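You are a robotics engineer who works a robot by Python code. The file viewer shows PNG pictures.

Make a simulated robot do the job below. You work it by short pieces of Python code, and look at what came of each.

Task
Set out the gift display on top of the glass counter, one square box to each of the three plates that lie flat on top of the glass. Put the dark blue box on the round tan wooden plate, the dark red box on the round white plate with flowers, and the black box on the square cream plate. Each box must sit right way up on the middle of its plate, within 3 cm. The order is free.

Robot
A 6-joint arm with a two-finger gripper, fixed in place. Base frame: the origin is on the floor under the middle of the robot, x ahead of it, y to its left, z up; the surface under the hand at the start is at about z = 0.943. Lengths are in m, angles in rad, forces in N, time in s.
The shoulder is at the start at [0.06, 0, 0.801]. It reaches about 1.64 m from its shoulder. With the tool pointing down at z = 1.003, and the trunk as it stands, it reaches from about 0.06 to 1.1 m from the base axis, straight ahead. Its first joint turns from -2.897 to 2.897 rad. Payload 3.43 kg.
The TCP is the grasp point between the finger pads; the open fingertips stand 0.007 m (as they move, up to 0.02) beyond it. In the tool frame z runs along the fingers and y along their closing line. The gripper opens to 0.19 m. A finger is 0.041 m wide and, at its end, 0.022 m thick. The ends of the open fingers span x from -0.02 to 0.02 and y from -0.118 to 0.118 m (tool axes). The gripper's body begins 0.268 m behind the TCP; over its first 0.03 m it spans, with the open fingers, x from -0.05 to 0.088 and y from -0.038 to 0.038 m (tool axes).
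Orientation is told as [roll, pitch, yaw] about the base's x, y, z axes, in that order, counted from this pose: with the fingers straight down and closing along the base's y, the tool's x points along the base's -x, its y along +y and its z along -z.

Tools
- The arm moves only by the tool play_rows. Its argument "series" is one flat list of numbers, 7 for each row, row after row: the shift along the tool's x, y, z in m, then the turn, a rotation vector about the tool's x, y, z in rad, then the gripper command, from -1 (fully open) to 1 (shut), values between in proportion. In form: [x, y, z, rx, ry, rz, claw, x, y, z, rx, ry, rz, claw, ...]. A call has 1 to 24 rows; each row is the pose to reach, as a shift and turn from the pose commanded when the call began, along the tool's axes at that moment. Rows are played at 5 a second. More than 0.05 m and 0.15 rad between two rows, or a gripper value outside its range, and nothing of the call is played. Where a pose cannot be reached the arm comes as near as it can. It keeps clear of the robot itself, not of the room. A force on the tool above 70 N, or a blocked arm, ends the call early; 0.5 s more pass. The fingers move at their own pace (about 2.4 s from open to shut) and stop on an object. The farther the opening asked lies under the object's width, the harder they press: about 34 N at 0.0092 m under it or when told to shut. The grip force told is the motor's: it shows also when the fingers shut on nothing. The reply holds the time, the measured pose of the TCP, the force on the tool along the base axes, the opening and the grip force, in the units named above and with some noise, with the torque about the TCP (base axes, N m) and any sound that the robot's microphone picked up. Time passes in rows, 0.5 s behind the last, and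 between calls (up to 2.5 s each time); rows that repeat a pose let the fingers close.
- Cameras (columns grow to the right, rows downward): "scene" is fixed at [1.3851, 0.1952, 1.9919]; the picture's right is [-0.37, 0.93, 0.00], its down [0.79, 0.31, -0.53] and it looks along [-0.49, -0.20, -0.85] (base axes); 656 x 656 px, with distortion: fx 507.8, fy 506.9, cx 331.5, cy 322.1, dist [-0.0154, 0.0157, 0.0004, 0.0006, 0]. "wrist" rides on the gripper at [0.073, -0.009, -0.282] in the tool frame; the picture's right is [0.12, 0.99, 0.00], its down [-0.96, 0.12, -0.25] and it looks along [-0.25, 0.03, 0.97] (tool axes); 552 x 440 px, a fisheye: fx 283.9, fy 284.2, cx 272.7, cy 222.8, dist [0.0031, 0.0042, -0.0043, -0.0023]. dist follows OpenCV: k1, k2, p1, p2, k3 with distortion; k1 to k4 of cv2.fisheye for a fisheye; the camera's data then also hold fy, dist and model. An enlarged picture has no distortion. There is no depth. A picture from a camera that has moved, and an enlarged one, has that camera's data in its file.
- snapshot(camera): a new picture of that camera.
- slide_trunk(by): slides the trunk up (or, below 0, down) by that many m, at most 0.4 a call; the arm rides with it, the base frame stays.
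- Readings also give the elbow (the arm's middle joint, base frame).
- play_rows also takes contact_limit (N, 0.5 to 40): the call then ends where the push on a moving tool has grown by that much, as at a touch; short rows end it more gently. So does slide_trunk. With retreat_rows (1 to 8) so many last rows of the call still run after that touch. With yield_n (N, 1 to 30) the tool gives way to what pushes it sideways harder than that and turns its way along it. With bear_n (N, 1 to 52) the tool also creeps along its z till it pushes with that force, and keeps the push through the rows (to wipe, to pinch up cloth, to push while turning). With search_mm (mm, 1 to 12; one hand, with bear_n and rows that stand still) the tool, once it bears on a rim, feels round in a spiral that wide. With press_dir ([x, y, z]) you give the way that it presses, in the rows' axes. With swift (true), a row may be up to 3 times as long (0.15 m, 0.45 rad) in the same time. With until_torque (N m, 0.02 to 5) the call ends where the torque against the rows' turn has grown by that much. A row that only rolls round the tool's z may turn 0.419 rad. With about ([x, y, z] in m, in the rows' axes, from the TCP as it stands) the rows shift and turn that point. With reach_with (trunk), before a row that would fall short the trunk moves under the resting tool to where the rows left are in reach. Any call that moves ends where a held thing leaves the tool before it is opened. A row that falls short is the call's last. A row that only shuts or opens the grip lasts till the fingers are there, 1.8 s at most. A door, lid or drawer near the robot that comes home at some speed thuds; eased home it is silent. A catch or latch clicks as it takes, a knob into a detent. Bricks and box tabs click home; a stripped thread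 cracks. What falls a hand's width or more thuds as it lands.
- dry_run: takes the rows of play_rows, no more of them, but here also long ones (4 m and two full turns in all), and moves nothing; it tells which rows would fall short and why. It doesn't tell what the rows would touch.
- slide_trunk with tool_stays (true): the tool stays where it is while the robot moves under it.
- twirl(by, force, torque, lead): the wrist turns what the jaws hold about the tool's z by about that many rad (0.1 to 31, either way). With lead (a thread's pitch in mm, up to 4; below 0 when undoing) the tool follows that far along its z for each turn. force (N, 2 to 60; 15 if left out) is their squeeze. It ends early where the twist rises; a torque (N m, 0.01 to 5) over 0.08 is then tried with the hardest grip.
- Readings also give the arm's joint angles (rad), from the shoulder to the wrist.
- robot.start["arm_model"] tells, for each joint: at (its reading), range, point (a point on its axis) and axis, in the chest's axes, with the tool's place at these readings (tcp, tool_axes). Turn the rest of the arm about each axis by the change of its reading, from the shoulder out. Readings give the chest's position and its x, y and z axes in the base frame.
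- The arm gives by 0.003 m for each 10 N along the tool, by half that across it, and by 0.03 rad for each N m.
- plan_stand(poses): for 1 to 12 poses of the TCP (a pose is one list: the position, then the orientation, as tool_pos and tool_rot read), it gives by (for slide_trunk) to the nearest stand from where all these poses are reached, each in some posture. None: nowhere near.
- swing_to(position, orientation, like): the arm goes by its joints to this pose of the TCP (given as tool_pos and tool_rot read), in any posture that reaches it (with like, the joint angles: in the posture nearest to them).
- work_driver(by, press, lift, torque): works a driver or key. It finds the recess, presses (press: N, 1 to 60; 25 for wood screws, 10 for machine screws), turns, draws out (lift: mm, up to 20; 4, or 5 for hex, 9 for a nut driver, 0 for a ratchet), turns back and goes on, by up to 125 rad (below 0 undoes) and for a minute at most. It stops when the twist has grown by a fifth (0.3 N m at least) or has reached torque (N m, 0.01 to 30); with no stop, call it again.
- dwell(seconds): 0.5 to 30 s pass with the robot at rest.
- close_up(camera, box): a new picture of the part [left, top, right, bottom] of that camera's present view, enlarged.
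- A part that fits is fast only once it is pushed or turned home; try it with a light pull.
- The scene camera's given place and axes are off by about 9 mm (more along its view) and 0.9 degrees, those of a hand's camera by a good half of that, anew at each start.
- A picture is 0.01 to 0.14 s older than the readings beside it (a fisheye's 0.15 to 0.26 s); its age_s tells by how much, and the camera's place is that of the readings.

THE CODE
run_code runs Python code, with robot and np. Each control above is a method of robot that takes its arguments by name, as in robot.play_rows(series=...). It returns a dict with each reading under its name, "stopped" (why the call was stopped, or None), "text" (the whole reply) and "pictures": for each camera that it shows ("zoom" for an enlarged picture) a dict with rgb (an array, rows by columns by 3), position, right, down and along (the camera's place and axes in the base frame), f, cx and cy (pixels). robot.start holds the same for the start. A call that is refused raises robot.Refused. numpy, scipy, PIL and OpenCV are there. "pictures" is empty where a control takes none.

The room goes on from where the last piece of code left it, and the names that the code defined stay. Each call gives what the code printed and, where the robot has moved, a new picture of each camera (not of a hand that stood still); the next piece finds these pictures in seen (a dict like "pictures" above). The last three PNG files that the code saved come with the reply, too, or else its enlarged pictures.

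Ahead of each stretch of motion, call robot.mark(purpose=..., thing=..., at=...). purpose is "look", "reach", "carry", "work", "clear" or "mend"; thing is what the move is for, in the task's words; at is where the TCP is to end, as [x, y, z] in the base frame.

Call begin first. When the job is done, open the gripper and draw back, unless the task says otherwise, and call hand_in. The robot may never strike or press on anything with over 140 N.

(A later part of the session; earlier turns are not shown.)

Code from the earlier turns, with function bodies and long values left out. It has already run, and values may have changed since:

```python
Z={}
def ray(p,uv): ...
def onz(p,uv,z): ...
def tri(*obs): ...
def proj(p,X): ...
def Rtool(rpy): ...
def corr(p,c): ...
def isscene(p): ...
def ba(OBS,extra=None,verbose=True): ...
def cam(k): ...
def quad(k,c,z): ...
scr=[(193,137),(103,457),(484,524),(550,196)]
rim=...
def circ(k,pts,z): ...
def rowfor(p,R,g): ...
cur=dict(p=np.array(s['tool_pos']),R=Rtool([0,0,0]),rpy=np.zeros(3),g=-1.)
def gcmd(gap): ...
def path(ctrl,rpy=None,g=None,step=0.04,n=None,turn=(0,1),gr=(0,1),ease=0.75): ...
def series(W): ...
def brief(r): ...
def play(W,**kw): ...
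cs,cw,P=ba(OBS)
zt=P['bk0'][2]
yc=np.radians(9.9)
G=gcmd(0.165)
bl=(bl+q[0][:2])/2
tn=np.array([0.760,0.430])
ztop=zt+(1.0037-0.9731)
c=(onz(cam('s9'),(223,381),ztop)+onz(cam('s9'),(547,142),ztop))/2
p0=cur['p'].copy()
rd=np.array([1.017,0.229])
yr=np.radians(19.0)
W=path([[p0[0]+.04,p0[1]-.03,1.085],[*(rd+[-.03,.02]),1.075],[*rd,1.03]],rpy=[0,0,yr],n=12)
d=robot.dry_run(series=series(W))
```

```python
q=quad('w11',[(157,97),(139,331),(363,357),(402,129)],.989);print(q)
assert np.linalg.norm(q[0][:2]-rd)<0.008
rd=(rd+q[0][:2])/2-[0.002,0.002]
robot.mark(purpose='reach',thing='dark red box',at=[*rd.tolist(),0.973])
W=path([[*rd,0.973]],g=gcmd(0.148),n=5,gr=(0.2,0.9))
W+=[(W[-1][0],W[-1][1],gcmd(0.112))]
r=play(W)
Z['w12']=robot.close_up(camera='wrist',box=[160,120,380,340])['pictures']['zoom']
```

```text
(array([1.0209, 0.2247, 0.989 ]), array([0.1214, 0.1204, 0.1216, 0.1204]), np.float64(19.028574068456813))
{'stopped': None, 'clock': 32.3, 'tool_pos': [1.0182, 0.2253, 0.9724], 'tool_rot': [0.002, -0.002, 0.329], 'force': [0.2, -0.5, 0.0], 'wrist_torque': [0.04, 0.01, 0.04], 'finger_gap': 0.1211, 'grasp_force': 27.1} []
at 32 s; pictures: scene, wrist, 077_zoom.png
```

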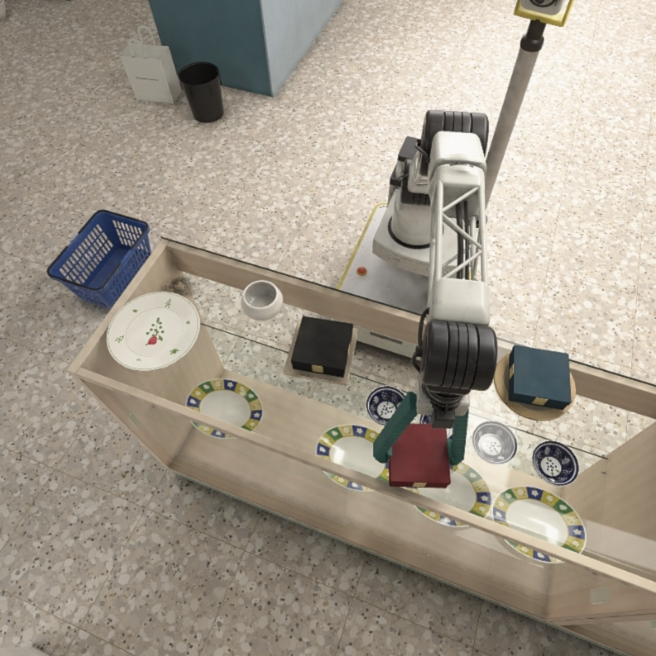

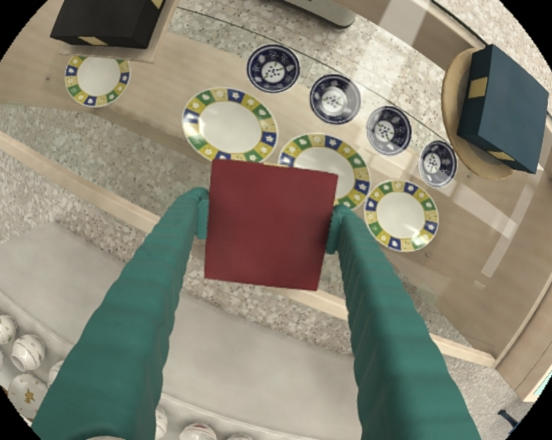

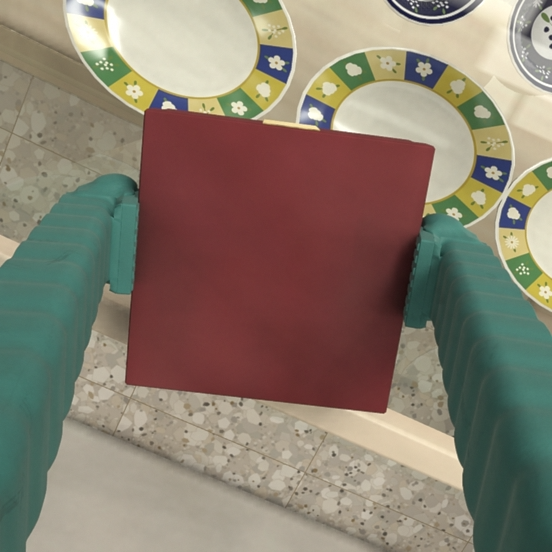

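```python
wh=np.array([0.9435,-0.453])
W=path([[*rd,1.06],[1.015,0.13,1.09],[0.965,-0.36,1.09],[*wh,1.07],[*wh,1.003]],rpy=[0,0,yc],turn=(0.15,0.9),n=23,ease=0.7)
print(max(np.linalg.norm(W[i+1][0]-W[i][0]) for i in range(len(W)-1)))
d=robot.dry_run(series=series(W));print(d['text'])
if 'every row' in d['text']:
    robot.mark(purpose='carry',thing='dark red box',at=[*wh.tolist(),0.982])
    r=play(W)
Z['w13']=robot.close_up(camera='wrist',box=[160,100,380,320])['pictures']['zoom']
Z['s13']=robot.close_up(camera='scene',box=[98,275,208,385])['pictures']['zoom']
```

```text
0.04635919439661819
every row is in reach
{'stopped': None, 'clock': 37.4, 'tool_pos': [0.9419, -0.4527, 1.0021], 'tool_rot': [0.0, -0.002, 0.174], 'force': [0.0, -0.6, -0.3], 'wrist_torque': [-0.03, -0.01, 0.0], 'finger_gap': 0.1211, 'grasp_force': 27.3} []
at 37 s; pictures: scene, wrist, 081_zoom.png, 082_zoom.png
```

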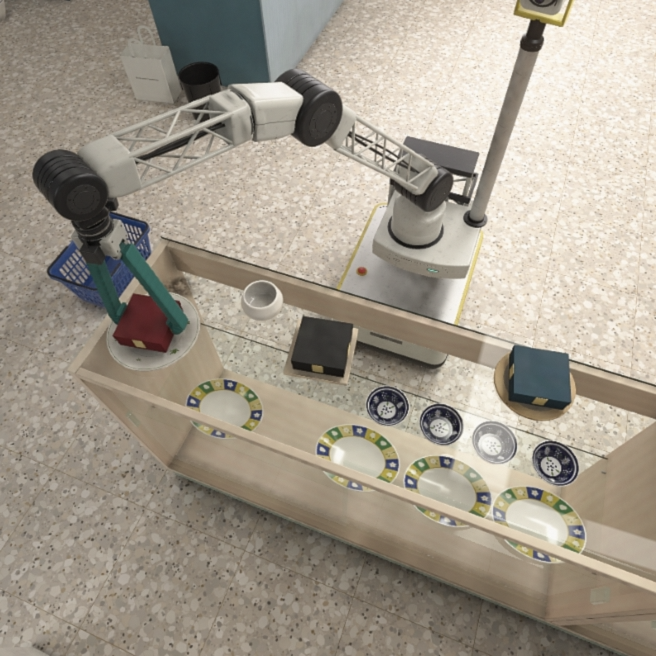

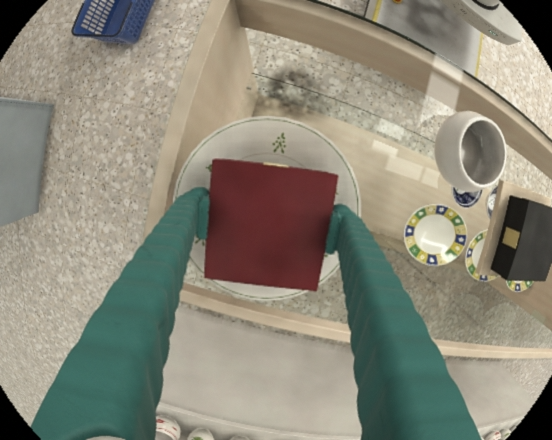

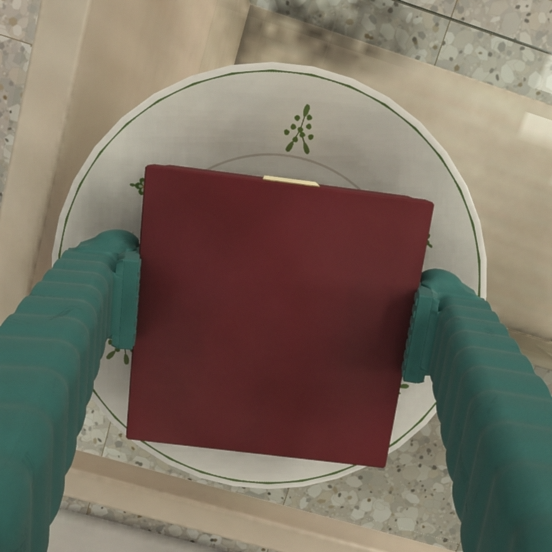

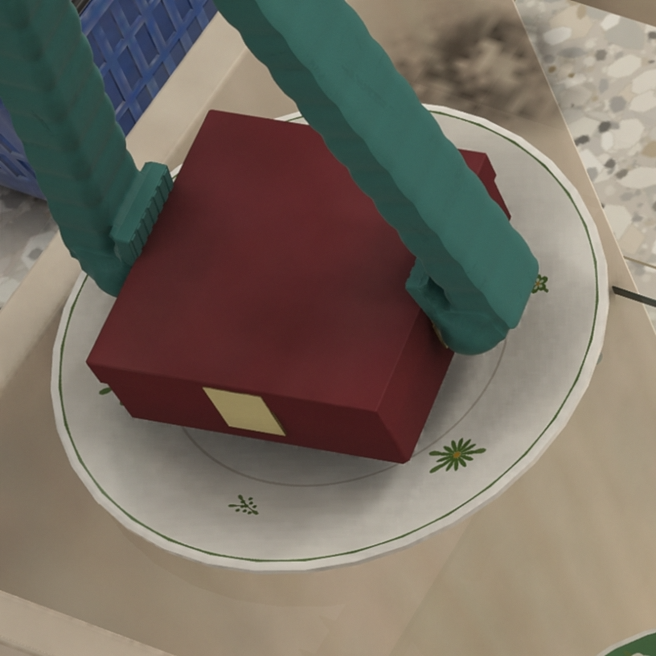

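```python
q=quad('s13',[(211,110),(86,362),(376,410),(487,153)],zt+0.03);pc=circ('z1',rim,.962)[0];print(q,pc)
assert np.linalg.norm(q[0][:2]-pc[:2])<0.008
robot.mark(purpose='carry',thing='dark red box',at=[*wh.tolist(),0.981])
r=play(path([[*wh,0.972]],n=9,ease=0),contact_limit=4)
Z['s14']=robot.close_up(camera='scene',box=[98,275,208,385])['pictures']['zoom']
```

```text
(array([ 0.949 , -0.4428,  1.0215]), array([0.1195, 0.1161, 0.1194, 0.1161]), np.float64(10.361437849978588)) [ 0.9446 -0.4488  0.1117]
{'stopped': "stopped in row 6: the force on the tool changed by as much as was asked; the commanded pose now lies on the row's line, as far along as the tool got", 'clock': 39.1, 'tool_pos': [0.9423, -0.4527, 0.9904], 'tool_rot': [0.002, -0.002, 0.174], 'force': [-0.2, -0.1, 1.2], 'wrist_torque': [0.04, 0.02, 0.05], 'finger_gap': 0.1208, 'grasp_force': 27.3} []
at 39 s; pictures: scene, wrist, 085_zoom.png
```

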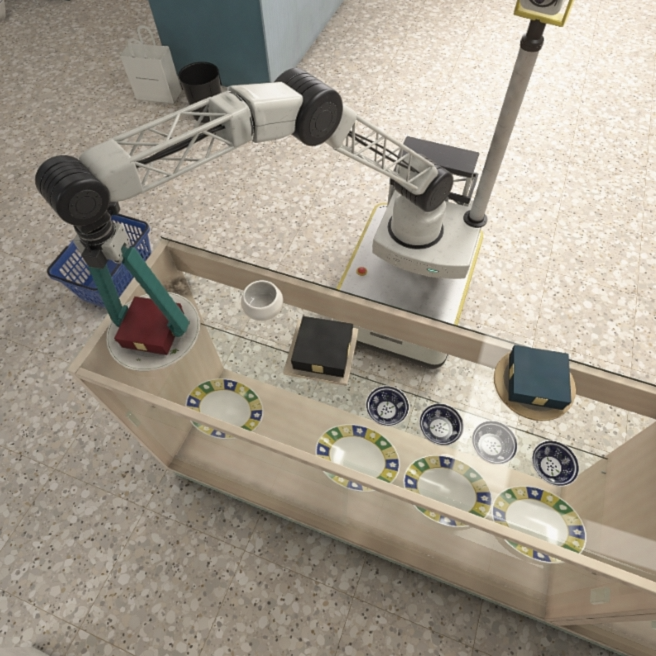

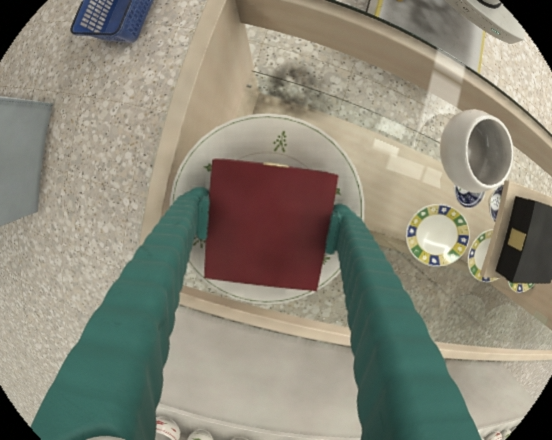

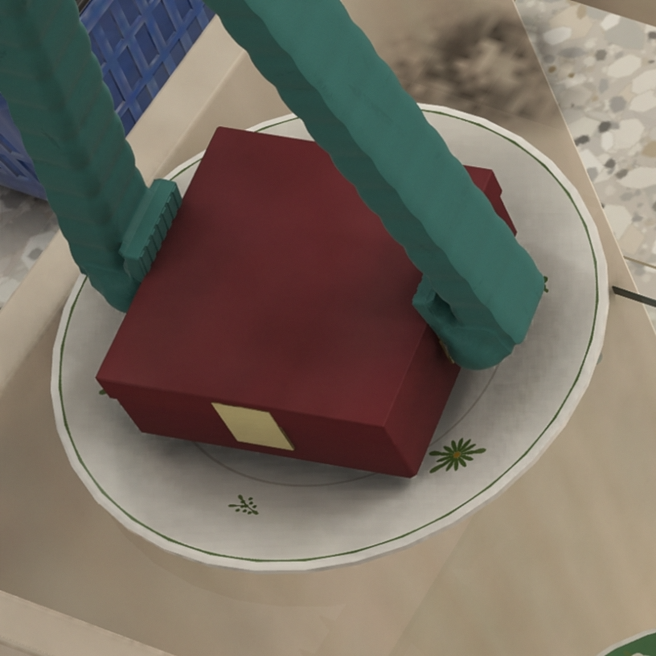

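```python
p0=cur['p'].copy()
end=[0.80,-0.38,1.19]
W=[(p0,cur['rpy'],gcmd(0.15))]
cur['g']=gcmd(0.15)
W+=path([[*p0[:2],1.06],[p0[0]-.01,p0[1]+.005,1.11],end],g=-1,n=10,gr=(0.1,0.7))
d=robot.dry_run(series=series(W));print(d['text'])
if 'every row' in d['text']:
    robot.mark(purpose='clear',thing='dark red box',at=end)
    r=play(W)
Z['f_white']=robot.close_up(camera='scene',box=[98,275,208,385])['pictures']['zoom']
Z['f_cream']=robot.close_up(camera='scene',box=[266,296,376,406])['pictures']['zoom']
Z['f_tan']=robot.close_up(camera='scene',box=[480,330,590,440])['pictures']['zoom']
```

```text
every row is in reach
{'stopped': None, 'clock': 42.3, 'tool_pos': [0.7999, -0.3801, 1.1883], 'tool_rot': [-0.002, -0.004, 0.174], 'force': [-0.5, -0.1, -0.2], 'wrist_torque': [0.02, -0.01, -0.01], 'finger_gap': 0.1897, 'grasp_force': 0.0} []
at 42 s; pictures: scene, wrist, 089_zoom.png, 090_zoom.png, 091_zoom.png
```

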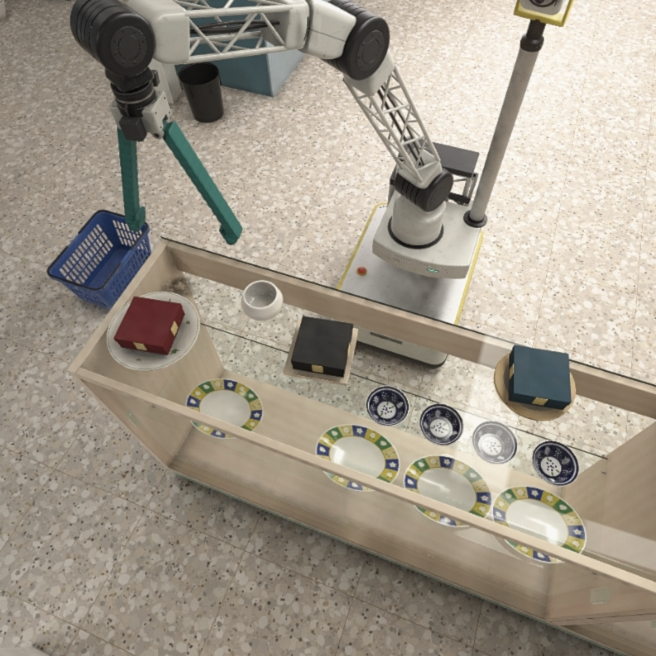

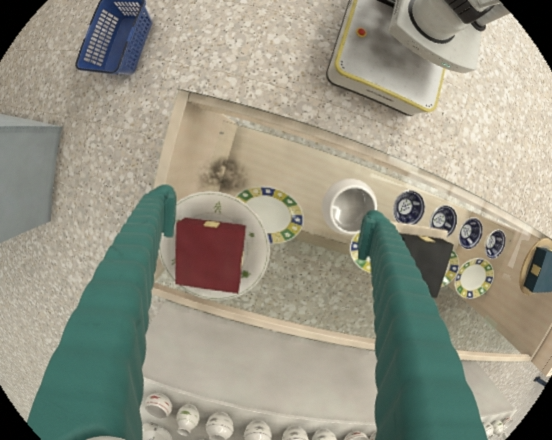

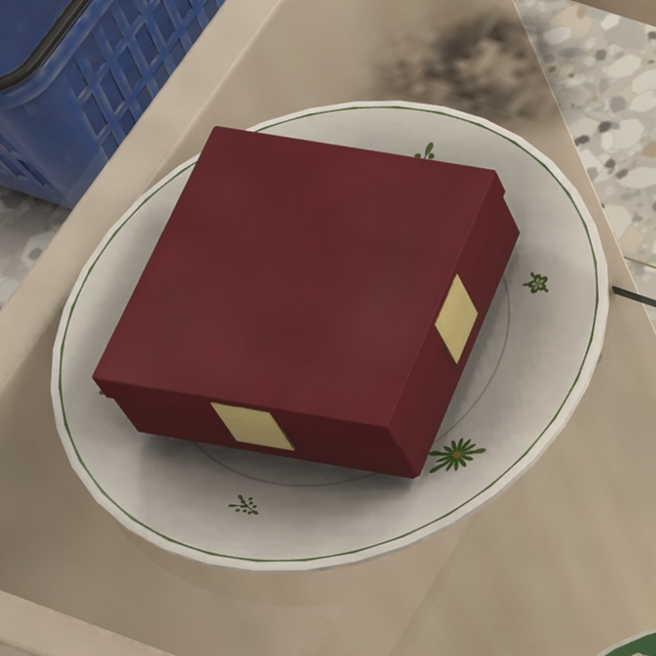

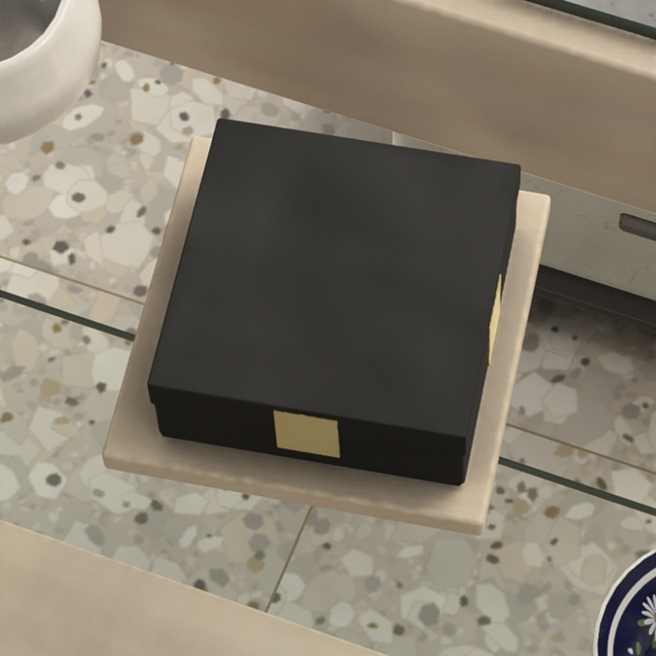

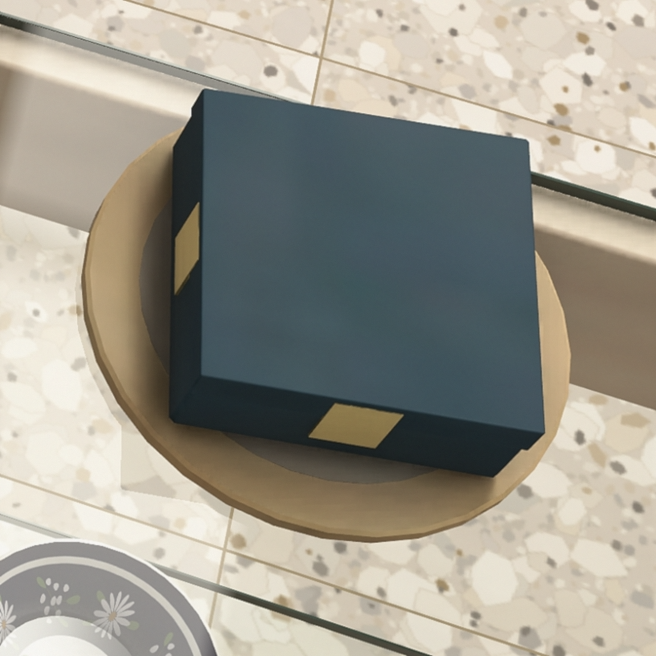

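```python
for nm,k,c,dz,pc in(('red','f_white',[(214,126),(92,377),(388,428),(497,170)],.018,circ('z1',rim,.965)[0][:2]),
 ('black','f_cream',[(218,119),(148,384),(466,436),(521,164)],.013,quad('s_cream',scr,.96)[0][:2]),
 ('blue','f_tan',[(204,89),(201,375),(544,433),(529,140)],.010,P['tan'][:2])):
    q=quad(k,c,zt+dz);print(nm,q,'offset',np.linalg.norm(q[0][:2]-pc))
```

```text
red (array([ 0.9492, -0.4436,  1.0095]), array([0.1196, 0.1198, 0.1204, 0.12  ]), np.float64(10.435448270200874)) offset 0.00466966898701819
black (array([ 0.8543, -0.0447,  1.0045]), array([0.1196, 0.1198, 0.1203, 0.1202]), np.float64(10.528526973141942)) offset 0.004381648149392318
blue (array([0.7553, 0.4293, 1.0015]), array([0.1202, 0.1187, 0.1205, 0.1192]), np.float64(9.953702261267962)) offset 0.0022730834165014644
at 42 s; pictures: none, as the robot has not moved
```

Request:
hand_in()

```text
Handed in.
```

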